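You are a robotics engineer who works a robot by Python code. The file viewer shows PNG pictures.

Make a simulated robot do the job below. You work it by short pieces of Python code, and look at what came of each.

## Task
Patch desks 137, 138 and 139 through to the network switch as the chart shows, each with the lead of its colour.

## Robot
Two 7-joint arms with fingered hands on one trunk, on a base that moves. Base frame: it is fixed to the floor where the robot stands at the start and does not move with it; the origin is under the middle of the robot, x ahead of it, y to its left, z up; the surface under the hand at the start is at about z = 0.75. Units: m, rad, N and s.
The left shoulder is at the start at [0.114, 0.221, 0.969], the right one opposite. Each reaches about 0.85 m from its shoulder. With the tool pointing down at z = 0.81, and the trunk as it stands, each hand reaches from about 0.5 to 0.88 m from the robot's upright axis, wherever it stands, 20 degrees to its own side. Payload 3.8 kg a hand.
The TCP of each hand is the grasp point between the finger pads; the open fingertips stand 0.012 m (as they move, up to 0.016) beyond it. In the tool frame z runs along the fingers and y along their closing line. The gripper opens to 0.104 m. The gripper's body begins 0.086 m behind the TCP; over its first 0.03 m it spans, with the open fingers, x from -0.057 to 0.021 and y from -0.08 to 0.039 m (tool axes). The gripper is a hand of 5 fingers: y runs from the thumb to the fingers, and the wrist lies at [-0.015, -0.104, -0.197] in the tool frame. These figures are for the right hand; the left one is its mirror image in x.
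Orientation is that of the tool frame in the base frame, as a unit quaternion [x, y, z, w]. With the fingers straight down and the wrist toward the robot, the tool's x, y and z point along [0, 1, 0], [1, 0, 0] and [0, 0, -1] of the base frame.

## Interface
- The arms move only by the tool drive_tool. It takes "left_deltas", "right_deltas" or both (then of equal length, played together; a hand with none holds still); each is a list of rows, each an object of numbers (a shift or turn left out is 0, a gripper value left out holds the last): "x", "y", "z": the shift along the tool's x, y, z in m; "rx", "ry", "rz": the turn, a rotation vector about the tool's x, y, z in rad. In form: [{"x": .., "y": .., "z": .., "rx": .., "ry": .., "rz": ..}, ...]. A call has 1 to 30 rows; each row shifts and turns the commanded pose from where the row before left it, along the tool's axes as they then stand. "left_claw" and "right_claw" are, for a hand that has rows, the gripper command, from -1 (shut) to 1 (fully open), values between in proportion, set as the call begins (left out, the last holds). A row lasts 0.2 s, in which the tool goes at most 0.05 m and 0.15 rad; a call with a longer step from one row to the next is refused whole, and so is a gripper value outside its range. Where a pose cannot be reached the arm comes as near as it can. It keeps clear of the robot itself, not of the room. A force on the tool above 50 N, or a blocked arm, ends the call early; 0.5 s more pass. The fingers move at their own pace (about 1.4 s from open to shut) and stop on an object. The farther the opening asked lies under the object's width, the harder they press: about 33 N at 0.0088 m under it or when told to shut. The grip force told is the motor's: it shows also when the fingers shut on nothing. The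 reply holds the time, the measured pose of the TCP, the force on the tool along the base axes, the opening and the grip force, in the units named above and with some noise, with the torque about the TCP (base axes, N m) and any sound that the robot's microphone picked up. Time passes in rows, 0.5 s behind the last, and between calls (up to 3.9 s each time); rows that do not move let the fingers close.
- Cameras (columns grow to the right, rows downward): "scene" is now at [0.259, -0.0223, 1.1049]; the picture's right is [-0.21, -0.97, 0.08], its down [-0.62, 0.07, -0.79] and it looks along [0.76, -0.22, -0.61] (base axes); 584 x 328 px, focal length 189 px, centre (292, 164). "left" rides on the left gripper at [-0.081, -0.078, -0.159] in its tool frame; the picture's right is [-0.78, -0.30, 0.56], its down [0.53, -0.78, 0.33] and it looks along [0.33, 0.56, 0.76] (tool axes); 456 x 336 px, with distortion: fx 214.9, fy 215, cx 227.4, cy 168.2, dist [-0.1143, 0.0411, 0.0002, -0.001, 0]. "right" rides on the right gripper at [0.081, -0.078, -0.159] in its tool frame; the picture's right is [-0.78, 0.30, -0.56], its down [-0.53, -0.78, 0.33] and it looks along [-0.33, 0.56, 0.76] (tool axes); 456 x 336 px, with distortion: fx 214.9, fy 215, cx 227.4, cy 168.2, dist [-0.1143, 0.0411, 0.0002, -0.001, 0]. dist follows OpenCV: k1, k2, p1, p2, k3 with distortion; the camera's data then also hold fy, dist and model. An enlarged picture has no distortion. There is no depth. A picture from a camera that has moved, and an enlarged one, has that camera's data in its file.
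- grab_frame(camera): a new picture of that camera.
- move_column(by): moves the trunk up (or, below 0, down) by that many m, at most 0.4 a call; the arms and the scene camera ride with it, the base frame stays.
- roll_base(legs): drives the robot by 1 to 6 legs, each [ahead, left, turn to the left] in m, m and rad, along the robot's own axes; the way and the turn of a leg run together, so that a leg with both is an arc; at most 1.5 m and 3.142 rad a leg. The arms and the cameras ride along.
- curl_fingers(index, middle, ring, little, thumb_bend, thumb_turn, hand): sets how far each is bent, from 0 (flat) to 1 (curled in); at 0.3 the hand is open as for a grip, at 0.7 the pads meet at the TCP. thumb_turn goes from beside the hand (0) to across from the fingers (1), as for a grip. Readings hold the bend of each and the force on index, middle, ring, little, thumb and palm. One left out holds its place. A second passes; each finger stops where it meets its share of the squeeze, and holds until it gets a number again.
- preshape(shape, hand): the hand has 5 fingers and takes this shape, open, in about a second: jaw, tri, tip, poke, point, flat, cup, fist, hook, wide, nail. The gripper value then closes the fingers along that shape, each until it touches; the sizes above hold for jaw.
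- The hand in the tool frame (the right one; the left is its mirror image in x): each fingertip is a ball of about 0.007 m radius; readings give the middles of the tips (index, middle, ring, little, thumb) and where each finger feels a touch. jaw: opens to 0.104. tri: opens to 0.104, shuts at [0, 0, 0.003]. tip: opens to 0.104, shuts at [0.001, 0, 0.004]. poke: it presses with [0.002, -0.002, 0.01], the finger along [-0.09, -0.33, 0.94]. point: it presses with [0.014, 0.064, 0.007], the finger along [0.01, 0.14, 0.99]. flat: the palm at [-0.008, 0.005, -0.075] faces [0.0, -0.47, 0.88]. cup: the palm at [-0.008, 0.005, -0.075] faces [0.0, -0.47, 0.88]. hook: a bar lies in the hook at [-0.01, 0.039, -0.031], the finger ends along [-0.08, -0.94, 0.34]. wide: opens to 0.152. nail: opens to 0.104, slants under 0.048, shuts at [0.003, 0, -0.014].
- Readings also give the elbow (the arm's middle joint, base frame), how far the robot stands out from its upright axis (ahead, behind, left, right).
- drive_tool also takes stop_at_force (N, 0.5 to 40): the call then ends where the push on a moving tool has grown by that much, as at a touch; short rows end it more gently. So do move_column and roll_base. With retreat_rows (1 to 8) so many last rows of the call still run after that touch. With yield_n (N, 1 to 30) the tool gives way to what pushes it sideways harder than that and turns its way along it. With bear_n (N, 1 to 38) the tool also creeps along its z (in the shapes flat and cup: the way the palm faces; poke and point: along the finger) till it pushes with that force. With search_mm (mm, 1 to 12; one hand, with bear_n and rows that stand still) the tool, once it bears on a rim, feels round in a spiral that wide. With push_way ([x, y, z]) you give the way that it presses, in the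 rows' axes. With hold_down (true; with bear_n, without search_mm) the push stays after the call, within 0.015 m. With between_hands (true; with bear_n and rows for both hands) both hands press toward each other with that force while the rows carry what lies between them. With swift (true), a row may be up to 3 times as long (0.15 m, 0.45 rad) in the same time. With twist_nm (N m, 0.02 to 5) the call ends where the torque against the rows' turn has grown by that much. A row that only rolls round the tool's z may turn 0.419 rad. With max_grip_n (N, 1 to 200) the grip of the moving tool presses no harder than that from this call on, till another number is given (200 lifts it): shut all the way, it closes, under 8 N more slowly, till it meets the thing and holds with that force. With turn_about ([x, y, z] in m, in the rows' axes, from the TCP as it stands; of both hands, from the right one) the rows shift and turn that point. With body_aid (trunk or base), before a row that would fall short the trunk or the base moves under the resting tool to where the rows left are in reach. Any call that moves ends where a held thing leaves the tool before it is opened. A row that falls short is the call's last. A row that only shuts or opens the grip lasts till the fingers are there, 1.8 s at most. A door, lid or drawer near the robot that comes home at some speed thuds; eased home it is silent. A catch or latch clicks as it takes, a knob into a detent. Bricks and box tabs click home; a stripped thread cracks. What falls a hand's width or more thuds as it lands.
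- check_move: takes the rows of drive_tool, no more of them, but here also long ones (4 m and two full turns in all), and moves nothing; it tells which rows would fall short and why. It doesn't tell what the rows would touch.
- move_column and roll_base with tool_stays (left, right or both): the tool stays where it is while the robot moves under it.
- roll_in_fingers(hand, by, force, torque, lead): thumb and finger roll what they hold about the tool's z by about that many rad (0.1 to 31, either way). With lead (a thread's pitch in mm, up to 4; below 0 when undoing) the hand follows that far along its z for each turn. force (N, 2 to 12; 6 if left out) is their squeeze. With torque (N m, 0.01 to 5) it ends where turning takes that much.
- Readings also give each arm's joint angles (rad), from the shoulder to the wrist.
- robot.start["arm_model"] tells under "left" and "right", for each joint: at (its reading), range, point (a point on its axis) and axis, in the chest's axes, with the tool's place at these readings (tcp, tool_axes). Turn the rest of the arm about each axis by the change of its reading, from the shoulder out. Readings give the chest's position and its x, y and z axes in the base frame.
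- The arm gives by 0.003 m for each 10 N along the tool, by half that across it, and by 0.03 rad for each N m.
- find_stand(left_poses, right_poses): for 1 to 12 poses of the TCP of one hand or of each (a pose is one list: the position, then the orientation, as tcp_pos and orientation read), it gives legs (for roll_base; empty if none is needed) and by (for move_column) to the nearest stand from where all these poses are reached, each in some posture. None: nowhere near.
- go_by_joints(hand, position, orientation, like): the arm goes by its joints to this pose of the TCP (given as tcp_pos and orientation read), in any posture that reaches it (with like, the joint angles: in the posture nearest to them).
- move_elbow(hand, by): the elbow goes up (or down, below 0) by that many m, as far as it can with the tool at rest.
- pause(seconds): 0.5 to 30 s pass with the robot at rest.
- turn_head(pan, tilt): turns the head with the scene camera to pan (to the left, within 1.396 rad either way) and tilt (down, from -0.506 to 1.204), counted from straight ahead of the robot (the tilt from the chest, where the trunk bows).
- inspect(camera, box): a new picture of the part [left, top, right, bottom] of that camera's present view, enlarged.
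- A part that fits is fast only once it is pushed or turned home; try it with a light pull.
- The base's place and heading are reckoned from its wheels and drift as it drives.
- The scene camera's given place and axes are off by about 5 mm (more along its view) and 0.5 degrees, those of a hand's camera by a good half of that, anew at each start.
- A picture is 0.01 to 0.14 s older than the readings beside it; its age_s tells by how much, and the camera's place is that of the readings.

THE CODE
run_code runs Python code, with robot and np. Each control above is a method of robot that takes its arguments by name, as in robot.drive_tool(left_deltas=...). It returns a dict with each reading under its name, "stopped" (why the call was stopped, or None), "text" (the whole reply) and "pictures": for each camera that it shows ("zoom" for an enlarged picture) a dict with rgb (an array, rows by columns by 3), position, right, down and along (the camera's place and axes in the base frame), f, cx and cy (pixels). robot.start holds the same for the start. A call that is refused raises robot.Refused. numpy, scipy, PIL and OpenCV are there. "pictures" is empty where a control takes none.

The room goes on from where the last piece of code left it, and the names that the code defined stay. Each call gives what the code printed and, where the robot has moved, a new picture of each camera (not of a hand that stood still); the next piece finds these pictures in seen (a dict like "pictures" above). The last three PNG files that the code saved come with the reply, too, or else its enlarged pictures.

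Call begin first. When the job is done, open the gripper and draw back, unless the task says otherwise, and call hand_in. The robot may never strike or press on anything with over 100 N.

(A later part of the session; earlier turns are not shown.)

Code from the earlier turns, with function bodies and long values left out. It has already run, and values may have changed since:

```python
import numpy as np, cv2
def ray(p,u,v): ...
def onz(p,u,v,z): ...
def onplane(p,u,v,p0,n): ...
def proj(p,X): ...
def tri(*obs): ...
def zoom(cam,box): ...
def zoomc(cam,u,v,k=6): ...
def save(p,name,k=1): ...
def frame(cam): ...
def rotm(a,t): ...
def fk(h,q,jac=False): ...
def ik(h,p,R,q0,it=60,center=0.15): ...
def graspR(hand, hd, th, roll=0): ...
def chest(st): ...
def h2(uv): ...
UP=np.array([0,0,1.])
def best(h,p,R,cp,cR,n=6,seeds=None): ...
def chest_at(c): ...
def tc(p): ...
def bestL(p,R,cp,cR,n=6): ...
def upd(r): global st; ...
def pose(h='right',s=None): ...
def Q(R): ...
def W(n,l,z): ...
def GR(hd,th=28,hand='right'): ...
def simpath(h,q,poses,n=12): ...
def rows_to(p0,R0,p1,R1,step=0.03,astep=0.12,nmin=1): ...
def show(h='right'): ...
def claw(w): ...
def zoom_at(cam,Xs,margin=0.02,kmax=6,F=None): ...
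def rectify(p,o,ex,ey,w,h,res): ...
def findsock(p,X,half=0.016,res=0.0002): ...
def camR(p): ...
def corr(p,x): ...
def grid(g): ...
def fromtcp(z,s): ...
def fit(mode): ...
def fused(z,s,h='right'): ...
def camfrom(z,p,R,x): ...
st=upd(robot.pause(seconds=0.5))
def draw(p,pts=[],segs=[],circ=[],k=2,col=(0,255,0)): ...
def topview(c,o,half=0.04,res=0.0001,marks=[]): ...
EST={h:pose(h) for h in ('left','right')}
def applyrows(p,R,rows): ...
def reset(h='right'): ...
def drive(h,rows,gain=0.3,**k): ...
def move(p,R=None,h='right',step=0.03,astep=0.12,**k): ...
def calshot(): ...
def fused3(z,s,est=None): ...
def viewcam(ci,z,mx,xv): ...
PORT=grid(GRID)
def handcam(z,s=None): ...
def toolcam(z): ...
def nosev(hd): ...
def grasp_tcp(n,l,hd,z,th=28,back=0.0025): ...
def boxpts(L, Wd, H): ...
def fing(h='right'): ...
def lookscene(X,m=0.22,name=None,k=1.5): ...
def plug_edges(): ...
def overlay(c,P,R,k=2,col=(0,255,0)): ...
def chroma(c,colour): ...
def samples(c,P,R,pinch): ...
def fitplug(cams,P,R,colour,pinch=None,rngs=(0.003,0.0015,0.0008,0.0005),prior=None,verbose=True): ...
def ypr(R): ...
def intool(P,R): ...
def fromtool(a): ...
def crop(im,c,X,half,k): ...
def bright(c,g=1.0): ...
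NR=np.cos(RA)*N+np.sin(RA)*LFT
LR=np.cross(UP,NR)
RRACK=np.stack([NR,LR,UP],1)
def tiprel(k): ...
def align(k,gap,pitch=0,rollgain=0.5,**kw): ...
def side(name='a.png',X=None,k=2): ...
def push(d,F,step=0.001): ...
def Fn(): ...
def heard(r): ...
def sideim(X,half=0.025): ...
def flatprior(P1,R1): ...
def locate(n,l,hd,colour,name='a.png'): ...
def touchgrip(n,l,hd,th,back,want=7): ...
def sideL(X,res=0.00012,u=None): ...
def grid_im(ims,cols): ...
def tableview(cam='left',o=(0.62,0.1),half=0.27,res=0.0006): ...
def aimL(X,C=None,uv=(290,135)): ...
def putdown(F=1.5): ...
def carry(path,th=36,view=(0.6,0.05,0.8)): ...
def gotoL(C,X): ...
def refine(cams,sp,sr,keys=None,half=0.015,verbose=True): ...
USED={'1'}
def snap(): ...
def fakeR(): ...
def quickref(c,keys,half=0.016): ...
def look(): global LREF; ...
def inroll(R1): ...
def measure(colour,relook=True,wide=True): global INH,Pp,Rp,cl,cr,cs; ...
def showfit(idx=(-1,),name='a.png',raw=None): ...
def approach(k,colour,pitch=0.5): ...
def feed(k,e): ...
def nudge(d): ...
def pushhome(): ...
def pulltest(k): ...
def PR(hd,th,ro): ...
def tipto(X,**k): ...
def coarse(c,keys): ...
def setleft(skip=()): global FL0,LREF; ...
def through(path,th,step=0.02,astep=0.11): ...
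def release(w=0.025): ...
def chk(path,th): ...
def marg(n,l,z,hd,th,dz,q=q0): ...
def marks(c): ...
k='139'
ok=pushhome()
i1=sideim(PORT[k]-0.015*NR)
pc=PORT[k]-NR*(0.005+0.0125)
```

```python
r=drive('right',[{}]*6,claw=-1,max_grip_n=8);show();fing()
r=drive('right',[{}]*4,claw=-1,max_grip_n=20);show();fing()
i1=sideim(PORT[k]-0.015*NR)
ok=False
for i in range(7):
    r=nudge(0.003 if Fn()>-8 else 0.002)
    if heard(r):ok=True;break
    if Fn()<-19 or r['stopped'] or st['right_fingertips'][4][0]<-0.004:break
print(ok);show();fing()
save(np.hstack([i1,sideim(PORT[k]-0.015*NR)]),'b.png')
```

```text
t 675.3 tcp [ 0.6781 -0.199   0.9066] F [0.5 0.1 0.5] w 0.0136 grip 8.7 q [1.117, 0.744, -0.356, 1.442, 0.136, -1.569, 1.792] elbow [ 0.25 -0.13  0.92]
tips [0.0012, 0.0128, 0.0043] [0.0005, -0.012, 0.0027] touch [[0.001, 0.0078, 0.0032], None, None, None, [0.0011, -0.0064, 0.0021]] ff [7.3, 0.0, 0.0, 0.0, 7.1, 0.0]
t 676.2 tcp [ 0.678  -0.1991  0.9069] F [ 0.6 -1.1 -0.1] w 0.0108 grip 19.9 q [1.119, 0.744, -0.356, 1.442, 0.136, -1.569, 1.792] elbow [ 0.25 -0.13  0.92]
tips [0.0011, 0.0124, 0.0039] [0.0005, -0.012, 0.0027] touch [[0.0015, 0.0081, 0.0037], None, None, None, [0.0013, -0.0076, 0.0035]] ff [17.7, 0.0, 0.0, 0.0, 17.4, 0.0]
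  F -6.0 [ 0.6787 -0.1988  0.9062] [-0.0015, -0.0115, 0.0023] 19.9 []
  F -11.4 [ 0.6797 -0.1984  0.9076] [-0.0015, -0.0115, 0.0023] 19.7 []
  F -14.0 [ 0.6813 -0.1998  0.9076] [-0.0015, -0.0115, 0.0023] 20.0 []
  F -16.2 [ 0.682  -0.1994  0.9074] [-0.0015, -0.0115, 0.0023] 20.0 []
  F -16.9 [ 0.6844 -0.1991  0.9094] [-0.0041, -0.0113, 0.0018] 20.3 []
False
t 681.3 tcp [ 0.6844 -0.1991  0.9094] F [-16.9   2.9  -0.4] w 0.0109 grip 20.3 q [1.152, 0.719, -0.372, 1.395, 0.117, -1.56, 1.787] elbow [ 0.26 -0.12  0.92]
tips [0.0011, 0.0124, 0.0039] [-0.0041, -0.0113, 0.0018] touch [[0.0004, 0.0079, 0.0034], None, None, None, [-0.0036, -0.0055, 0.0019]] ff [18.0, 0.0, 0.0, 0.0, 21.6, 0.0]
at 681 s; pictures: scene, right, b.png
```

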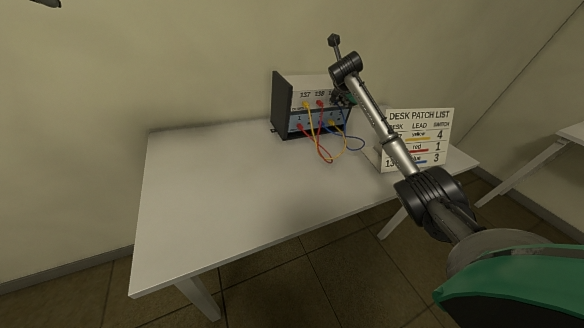

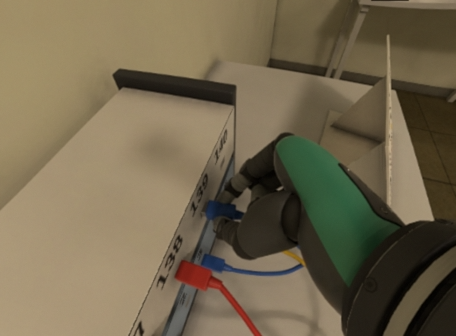

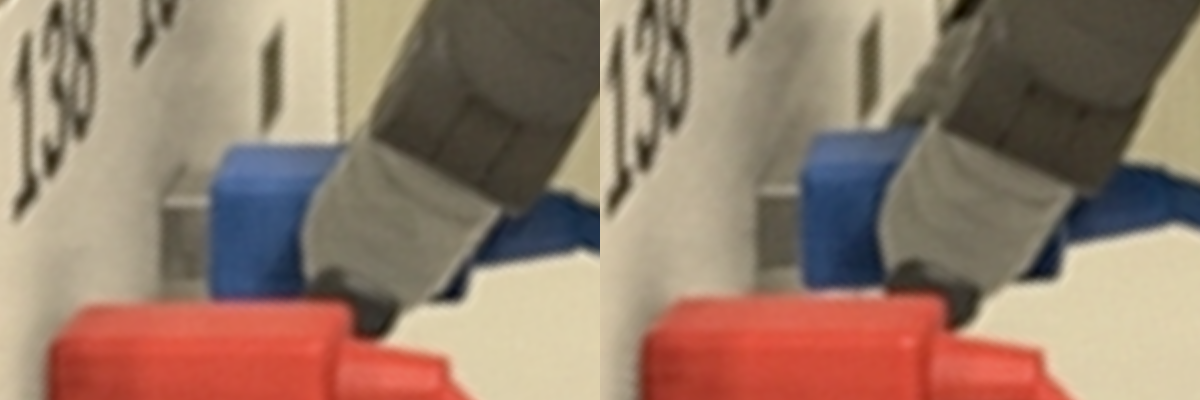

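```python
def wig(dn,dl,dz):
    p0,R0=EST['right'];r=drive('right',rows_to(p0,R0,p0+NR*dn+LR*dl+UP*dz,R0,0.001)+[{}]*3,gain=0.0)
    print(' t',st['time'],'F',tc(np.array(st['right_wrist_force'])).round(1),'M',tc(np.array(st['right_moment'])).round(3),tc(pose()[0]),st['right_fingertips'][4],st['right_gripper_force'],heard(r));return r
print('M',tc(np.array(st['right_moment'])))
for d in [(0,0.0007,-0.001),(0,0.0005,-0.001),(0.001,0,-0.0005)]:
    r=wig(*d)
    if heard(r):break
save(sideim(PORT[k]-0.015*NR),'b.png')
save(bright(zoom_at('right',[PORT[k]-0.015*NR],0.03)),'a.png')
```

```text
M [ 0.0938  0.036  -0.06  ]
 t 682.4 F [-14.3   1.1   0.3] M [ 0.053  0.035 -0.08 ] [ 0.6841 -0.1988  0.909 ] [-0.0041, -0.0113, 0.0018] 20.0 []
 t 683.5 F [-16.2   0.4   0.4] M [ 0.065  0.028 -0.06 ] [ 0.6838 -0.1994  0.9078] [-0.0041, -0.0113, 0.0018] 20.4 []
 t 684.7 F [-13.4   0.6   2.2] M [ 0.058  0.016 -0.02 ] [ 0.6858 -0.1988  0.9073] [-0.0021, -0.0104, 0.0027] 20.2 []
at 685 s; pictures: scene, b.png, a.png
```

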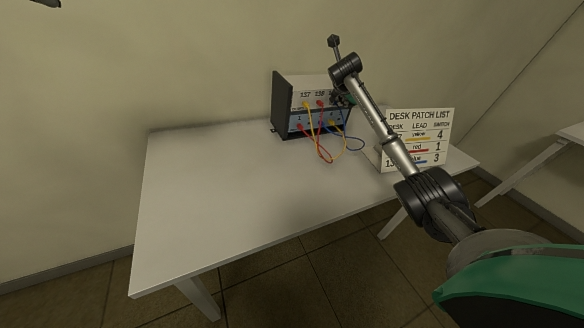

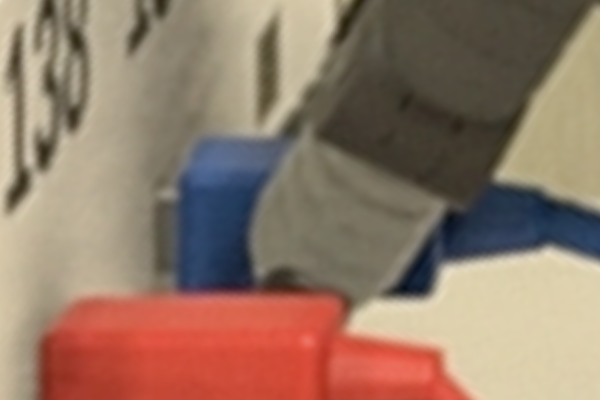

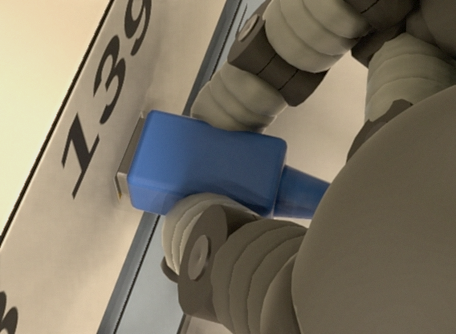

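```python
for i in range(5):
    r=wig(0.0012,0.0001,0)
    if heard(r) or Fn()<-19:break
save(sideim(PORT[k]-0.015*NR),'b.png')
save(bright(zoom_at('right',[PORT[k]-0.015*NR],0.03)),'a.png')
```

```text
t 685.8 F [-13.   -0.3   2.4] M [-0.023  0.046 -0.04 ] [ 0.6861 -0.199   0.9071] [-0.0021, -0.0104, 0.0027] 19.0 ['heard: snap']
at 686 s; pictures: scene, b.png, a.png
```

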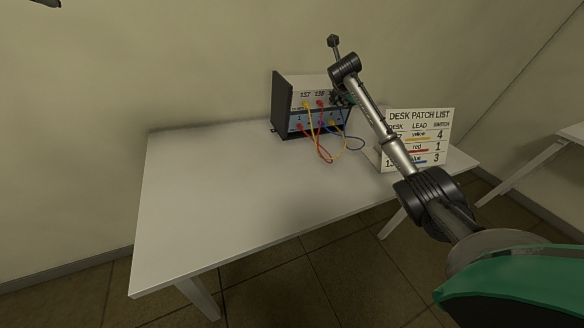

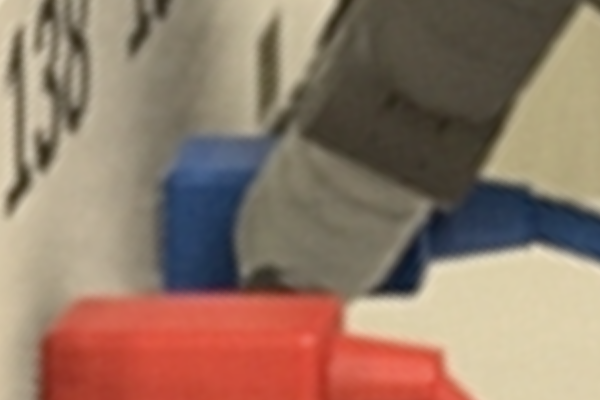

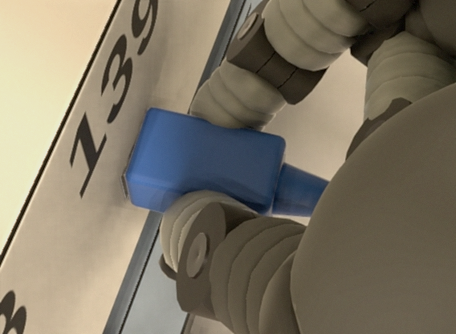

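```python
r=wig(0.001,0,0)
i1=sideim(PORT[k]-0.015*NR)
for i in range(10):
    F=tc(np.array(st['right_wrist_force']))
    r=wig(-0.003 if Fn()<-6 else -0.0015,float(np.clip(F[1]*0.0002,-0.0006,0.0006)),float(np.clip(F[2]*0.0003,-0.001,0.001)))
    if Fn()>2.5:break
i2=sideim(PORT[k]-0.015*NR)
wig(0.0006*max(Fn(),0)+0.0005,0,0)
save(np.hstack([i1,i2]),'b.png')
save(bright(zoom_at('right',[PORT[k]-0.015*NR],0.03)),'a.png')
```

```text
t 686.9 F [-17.    0.8   2. ] M [-0.025  0.014 -0.03 ] [ 0.6866 -0.1988  0.9072] [-0.0021, -0.0104, 0.0027] 19.8 []
 t 688.4 F [-11.2   1.5   1.4] M [-0.018  0.026  0.02 ] [ 0.6859 -0.1985  0.9072] [-0.0008, -0.0113, 0.0025] 20.2 []
 t 690.0 F [-5.8  1.3  1. ] M [ 0.043  0.032 -0.01 ] [ 0.6858 -0.1972  0.9076] [-0.0004, -0.0101, 0.0024] 19.7 []
 t 691.3 F [-2.5 -0.2  0.8] M [-0.042  0.04   0.01 ] [ 0.6854 -0.197   0.9075] [-0.0004, -0.0101, 0.0024] 20.2 []
 t 692.4 F [-1.2 -1.8  1.1] M [ 0.025 -0.014 -0.01 ] [ 0.6854 -0.1982  0.9067] [-0.0004, -0.0101, 0.0024] 19.9 []
 t 693.5 F [ 3.7 -0.2  1.9] M [ 0.003 -0.01   0.   ] [ 0.6846 -0.197   0.906 ] [-0.0004, -0.0101, 0.0024] 19.7 []
 t 695.3 F [-2.3  0.1  1.3] M [ 0.015 -0.017 -0.02 ] [ 0.6853 -0.197   0.9062] [-0.0012, -0.011, 0.0019] 19.5 []
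at 695 s; pictures: scene, b.png, a.png
```

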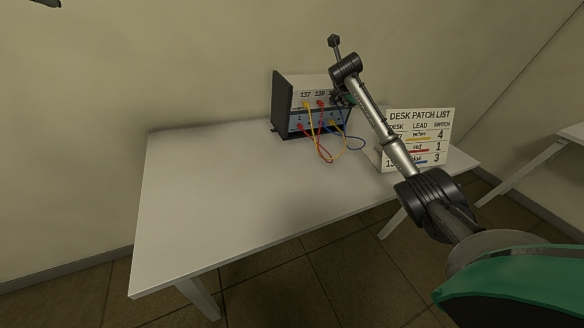

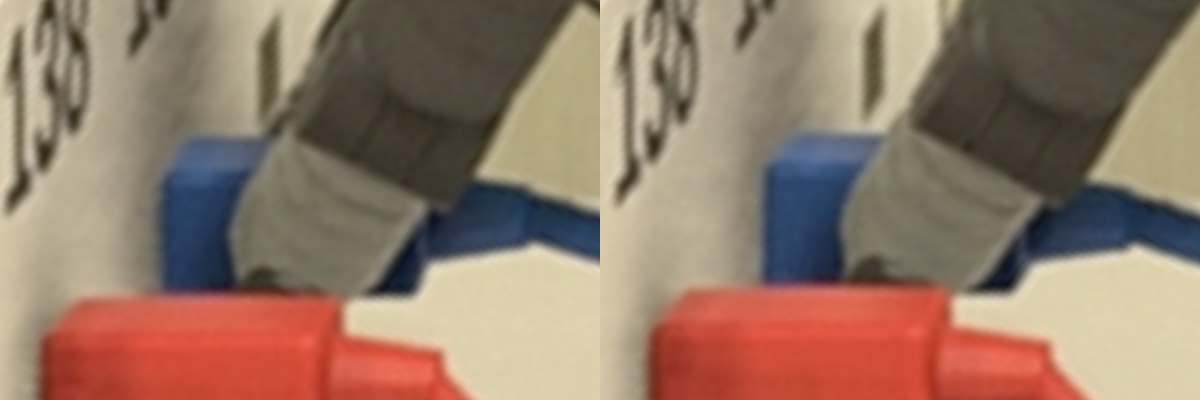

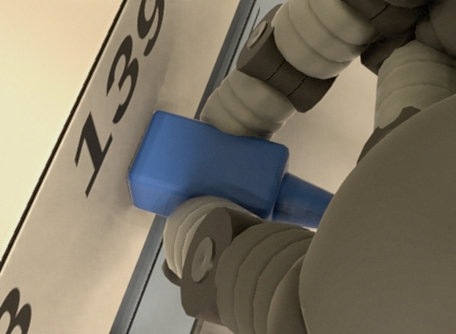

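```python
release();USED.add('139');SKIP=[]
r=through([(0.66,-0.17,0.99,0)],35)
ims=[]
for kk in ['137','138','139','1','3','4']:
    ims.append(cv2.resize(sideim(PORT[kk]-0.012*NR),(450,300)))
save(np.vstack([np.hstack(ims[:3]),np.hstack(ims[3:])]),'b.png')
ims=[]
for kk in ['137','138','139','1','3','4']:
    ims.append(bright(zoom_at('right',[PORT[kk]-0.012*NR],0.025))['rgb'])
ims=[cv2.resize(np.asarray(i),(456,336)) for i in ims]
save(np.vstack([np.hstack(ims[:3]),np.hstack(ims[3:])]),'a.png')
```

```text
t 697.3 tcp [ 0.6872 -0.1975  0.9057] F [-0.3 -0.6  1. ] w 0.0258 grip 0.1 q [1.14, 0.719, -0.365, 1.405, 0.112, -1.555, 1.789] elbow [ 0.26 -0.13  0.92]
t 698.7 tcp [ 0.6726 -0.1977  0.936 ] F [0.1 0.1 0.1] w 0.0258 grip 0.0 q [1.168, 0.756, -0.358, 1.471, 0.15, -1.628, 1.77] elbow [ 0.26 -0.13  0.93]
t 700.0 tcp [ 0.6581 -0.1679  0.9917] F [0.2 0.1 0.5] w 0.0258 grip 0.0 q [1.297, 0.716, -0.377, 1.506, 0.145, -1.805, 1.696] elbow [ 0.28 -0.12  0.95]
tips [-0.0002, 0.0191, 0.0032] [-0.0001, -0.021, 0.0027] touch None ff [0.1, 0.1, 0.0, 0.0, 0.0, 0.0]
at 700 s; pictures: scene, right, b.png, a.png
```

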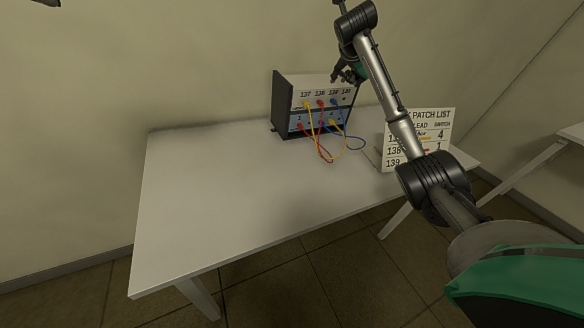

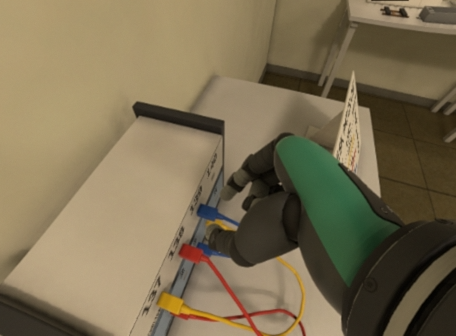

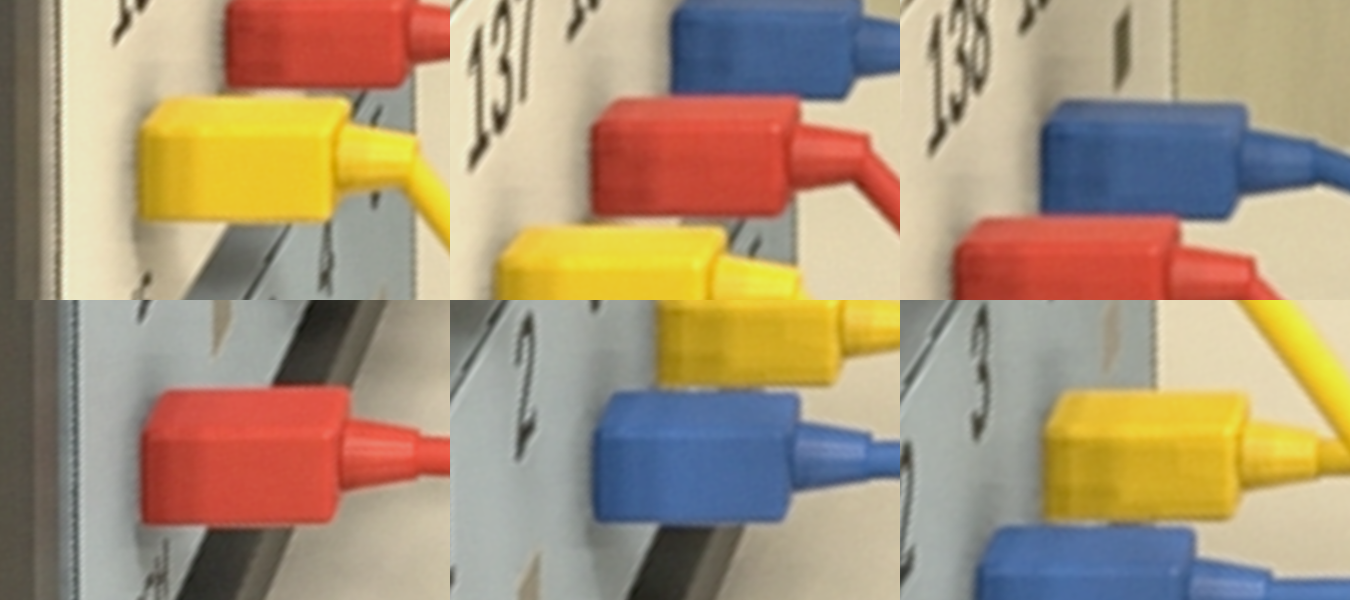

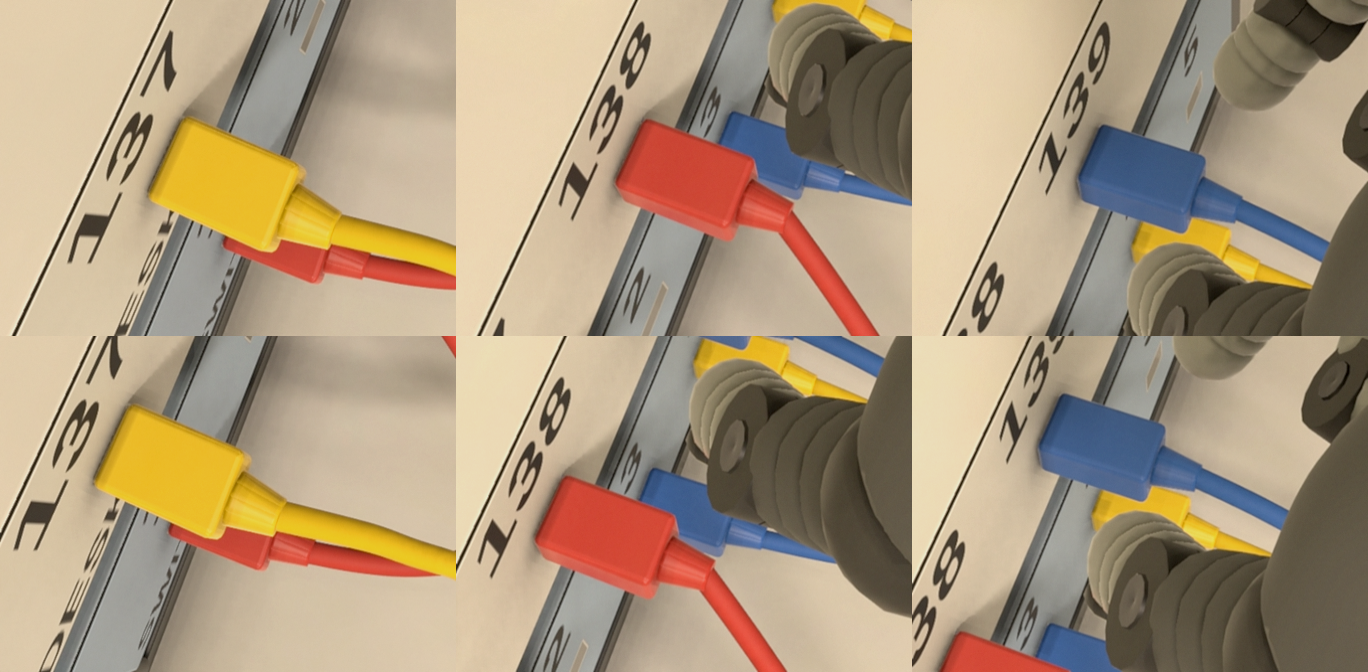

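```python
chk([(0.60,-0.14,1.02,20),(0.50,-0.08,1.03,70),(0.45,0.0,1.03,95)],45)
r=through([(0.60,-0.14,1.02,20),(0.50,-0.08,1.03,70),(0.45,0.0,1.03,95)],45)
r=robot.preshape(shape='jaw',hand='right');upd(r)
r=robot.preshape(shape='jaw',hand='left');upd(r)
r=robot.drive_tool(left_deltas=[{}]*6,right_deltas=[{}]*6,left_claw=1,right_claw=1);upd(r);reset();reset('left');show();show('left')
z=lookscene(W(0.62,-0.22,0.85),0.22,'c.png')
```

```text
7 every row is in reach
right fingertips at the last pose, as now bent (base frame): [[0.453, -0.12, 1.027], [0.423, -0.157, 1.057], [0.417, -0.174, 1.052], [0.412, -0.186, 1.048], [0.414, -0.113, 1.028]]
t 703.8 tcp [ 0.449  -0.0006  1.0299] F [-0.4  0.3 -0.6] w 0.0258 grip 0.1 q [0.733, 0.822, 0.4, 2.018, 1.578, -1.737, 0.695] elbow [ 0.18 -0.16  0.88]
tips [-0.0002, 0.0191, 0.0032] [-0.0001, -0.021, 0.0027] touch None ff [0.0, 0.0, 0.0, 0.0, 0.1, 0.0]
t 707.1 tcp [ 0.449  -0.0008  1.0299] F [-0.1  0.9  0.2] w 0.0972 grip 0.1 q [0.733, 0.822, 0.401, 2.016, 1.578, -1.737, 0.696] elbow [ 0.18 -0.16  0.88]
t 707.1 tcp [0.6378 0.3834 1.1483] F [ 0.3 -0.4  0.2] w 0.1026 grip 0.1 q [1.689, 0.661, -0.731, 1.276, -0.983, 1.267, 0.841] elbow [0.31 0.67 1.03]
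at 708 s; pictures: scene, right, left, c.png
```

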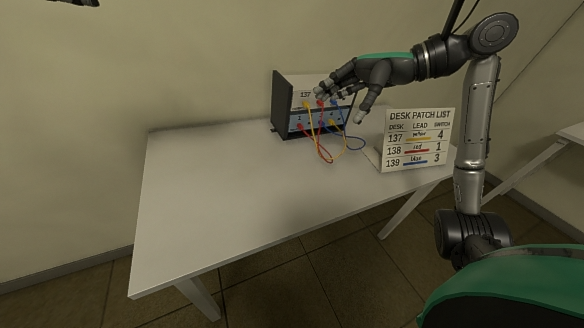

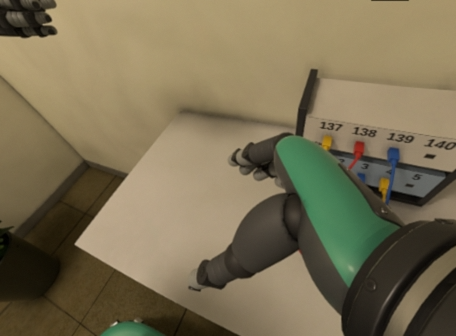

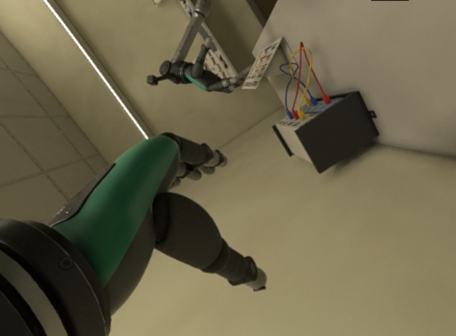

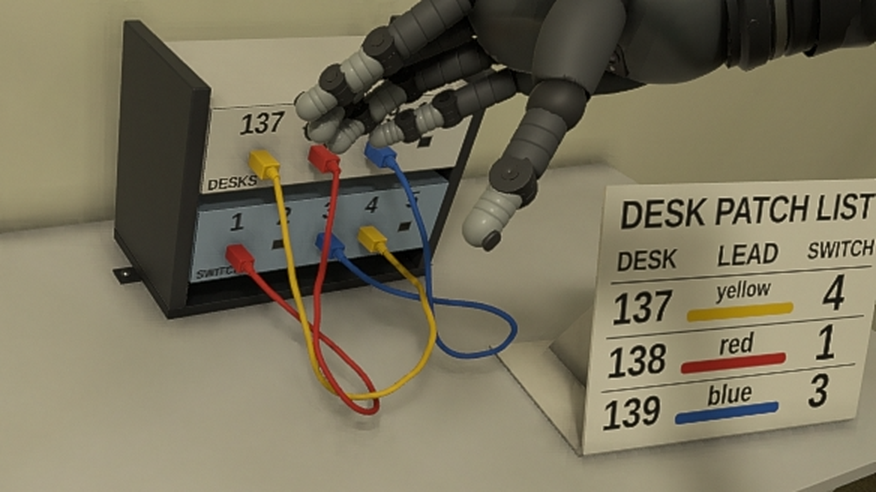

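```python
r=robot.pause(seconds=10);upd(r);print(heard(r))
ims=[cv2.resize(sideim(PORT[kk]-0.012*NR),(450,300)) for kk in ['137','138','139','1','3','4']]
save(np.vstack([np.hstack(ims[:3]),np.hstack(ims[3:])]),'b.png')
z=lookscene(W(0.62,-0.22,0.85),0.22,'c.png')
```

```text
[]
at 726 s; pictures: scene, b.png, c.png
```

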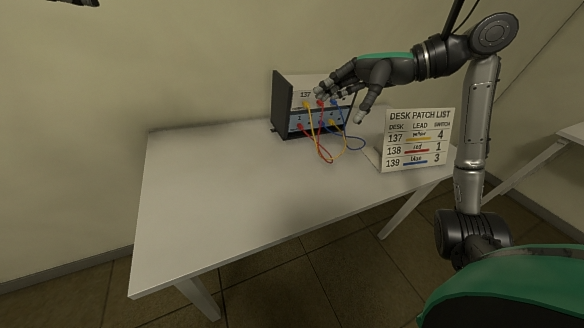

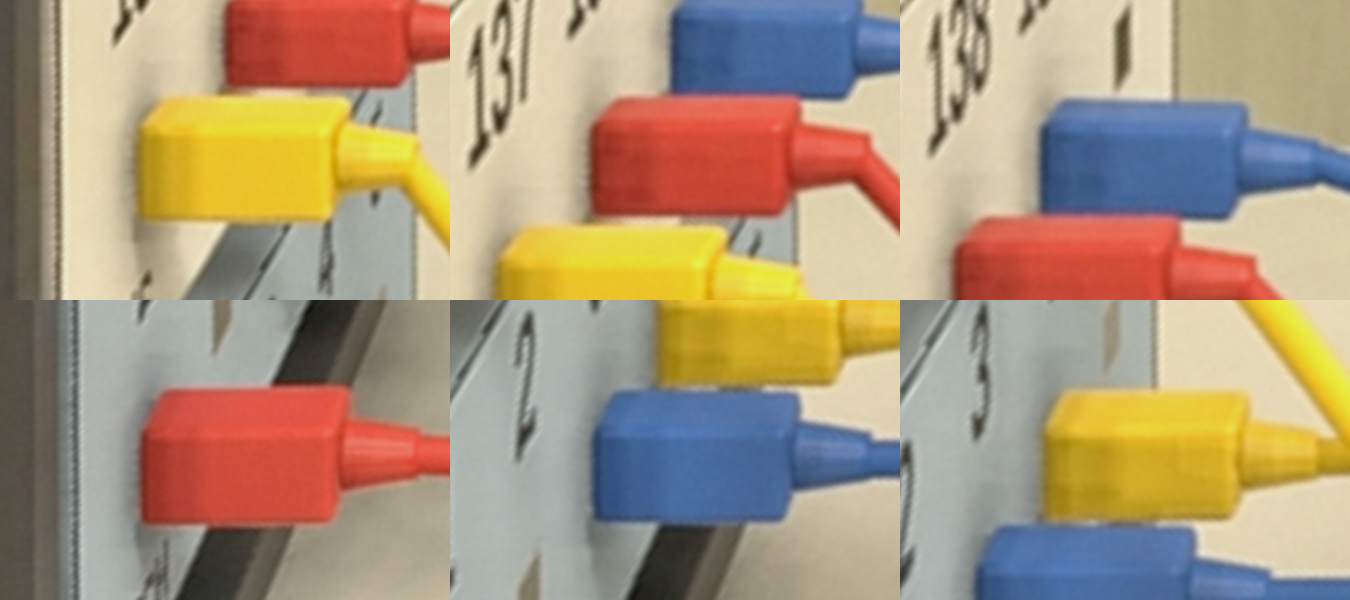

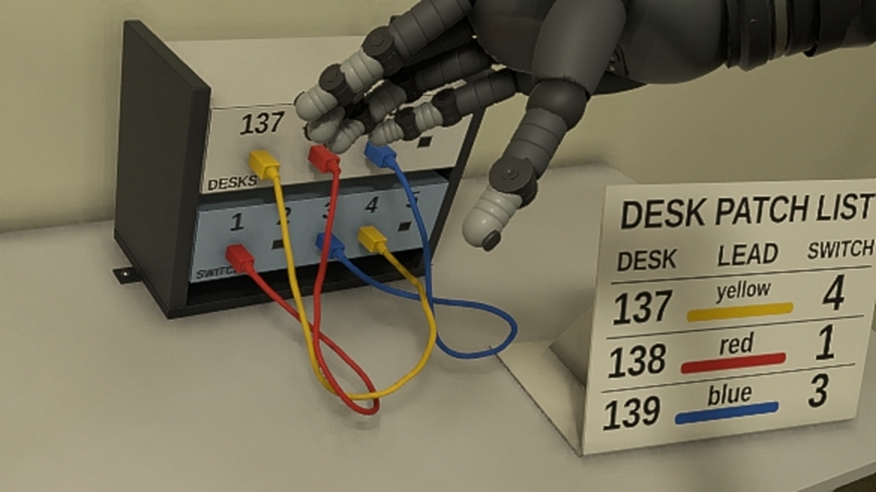

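Request:
hand_in()

```text
Handed in.
```

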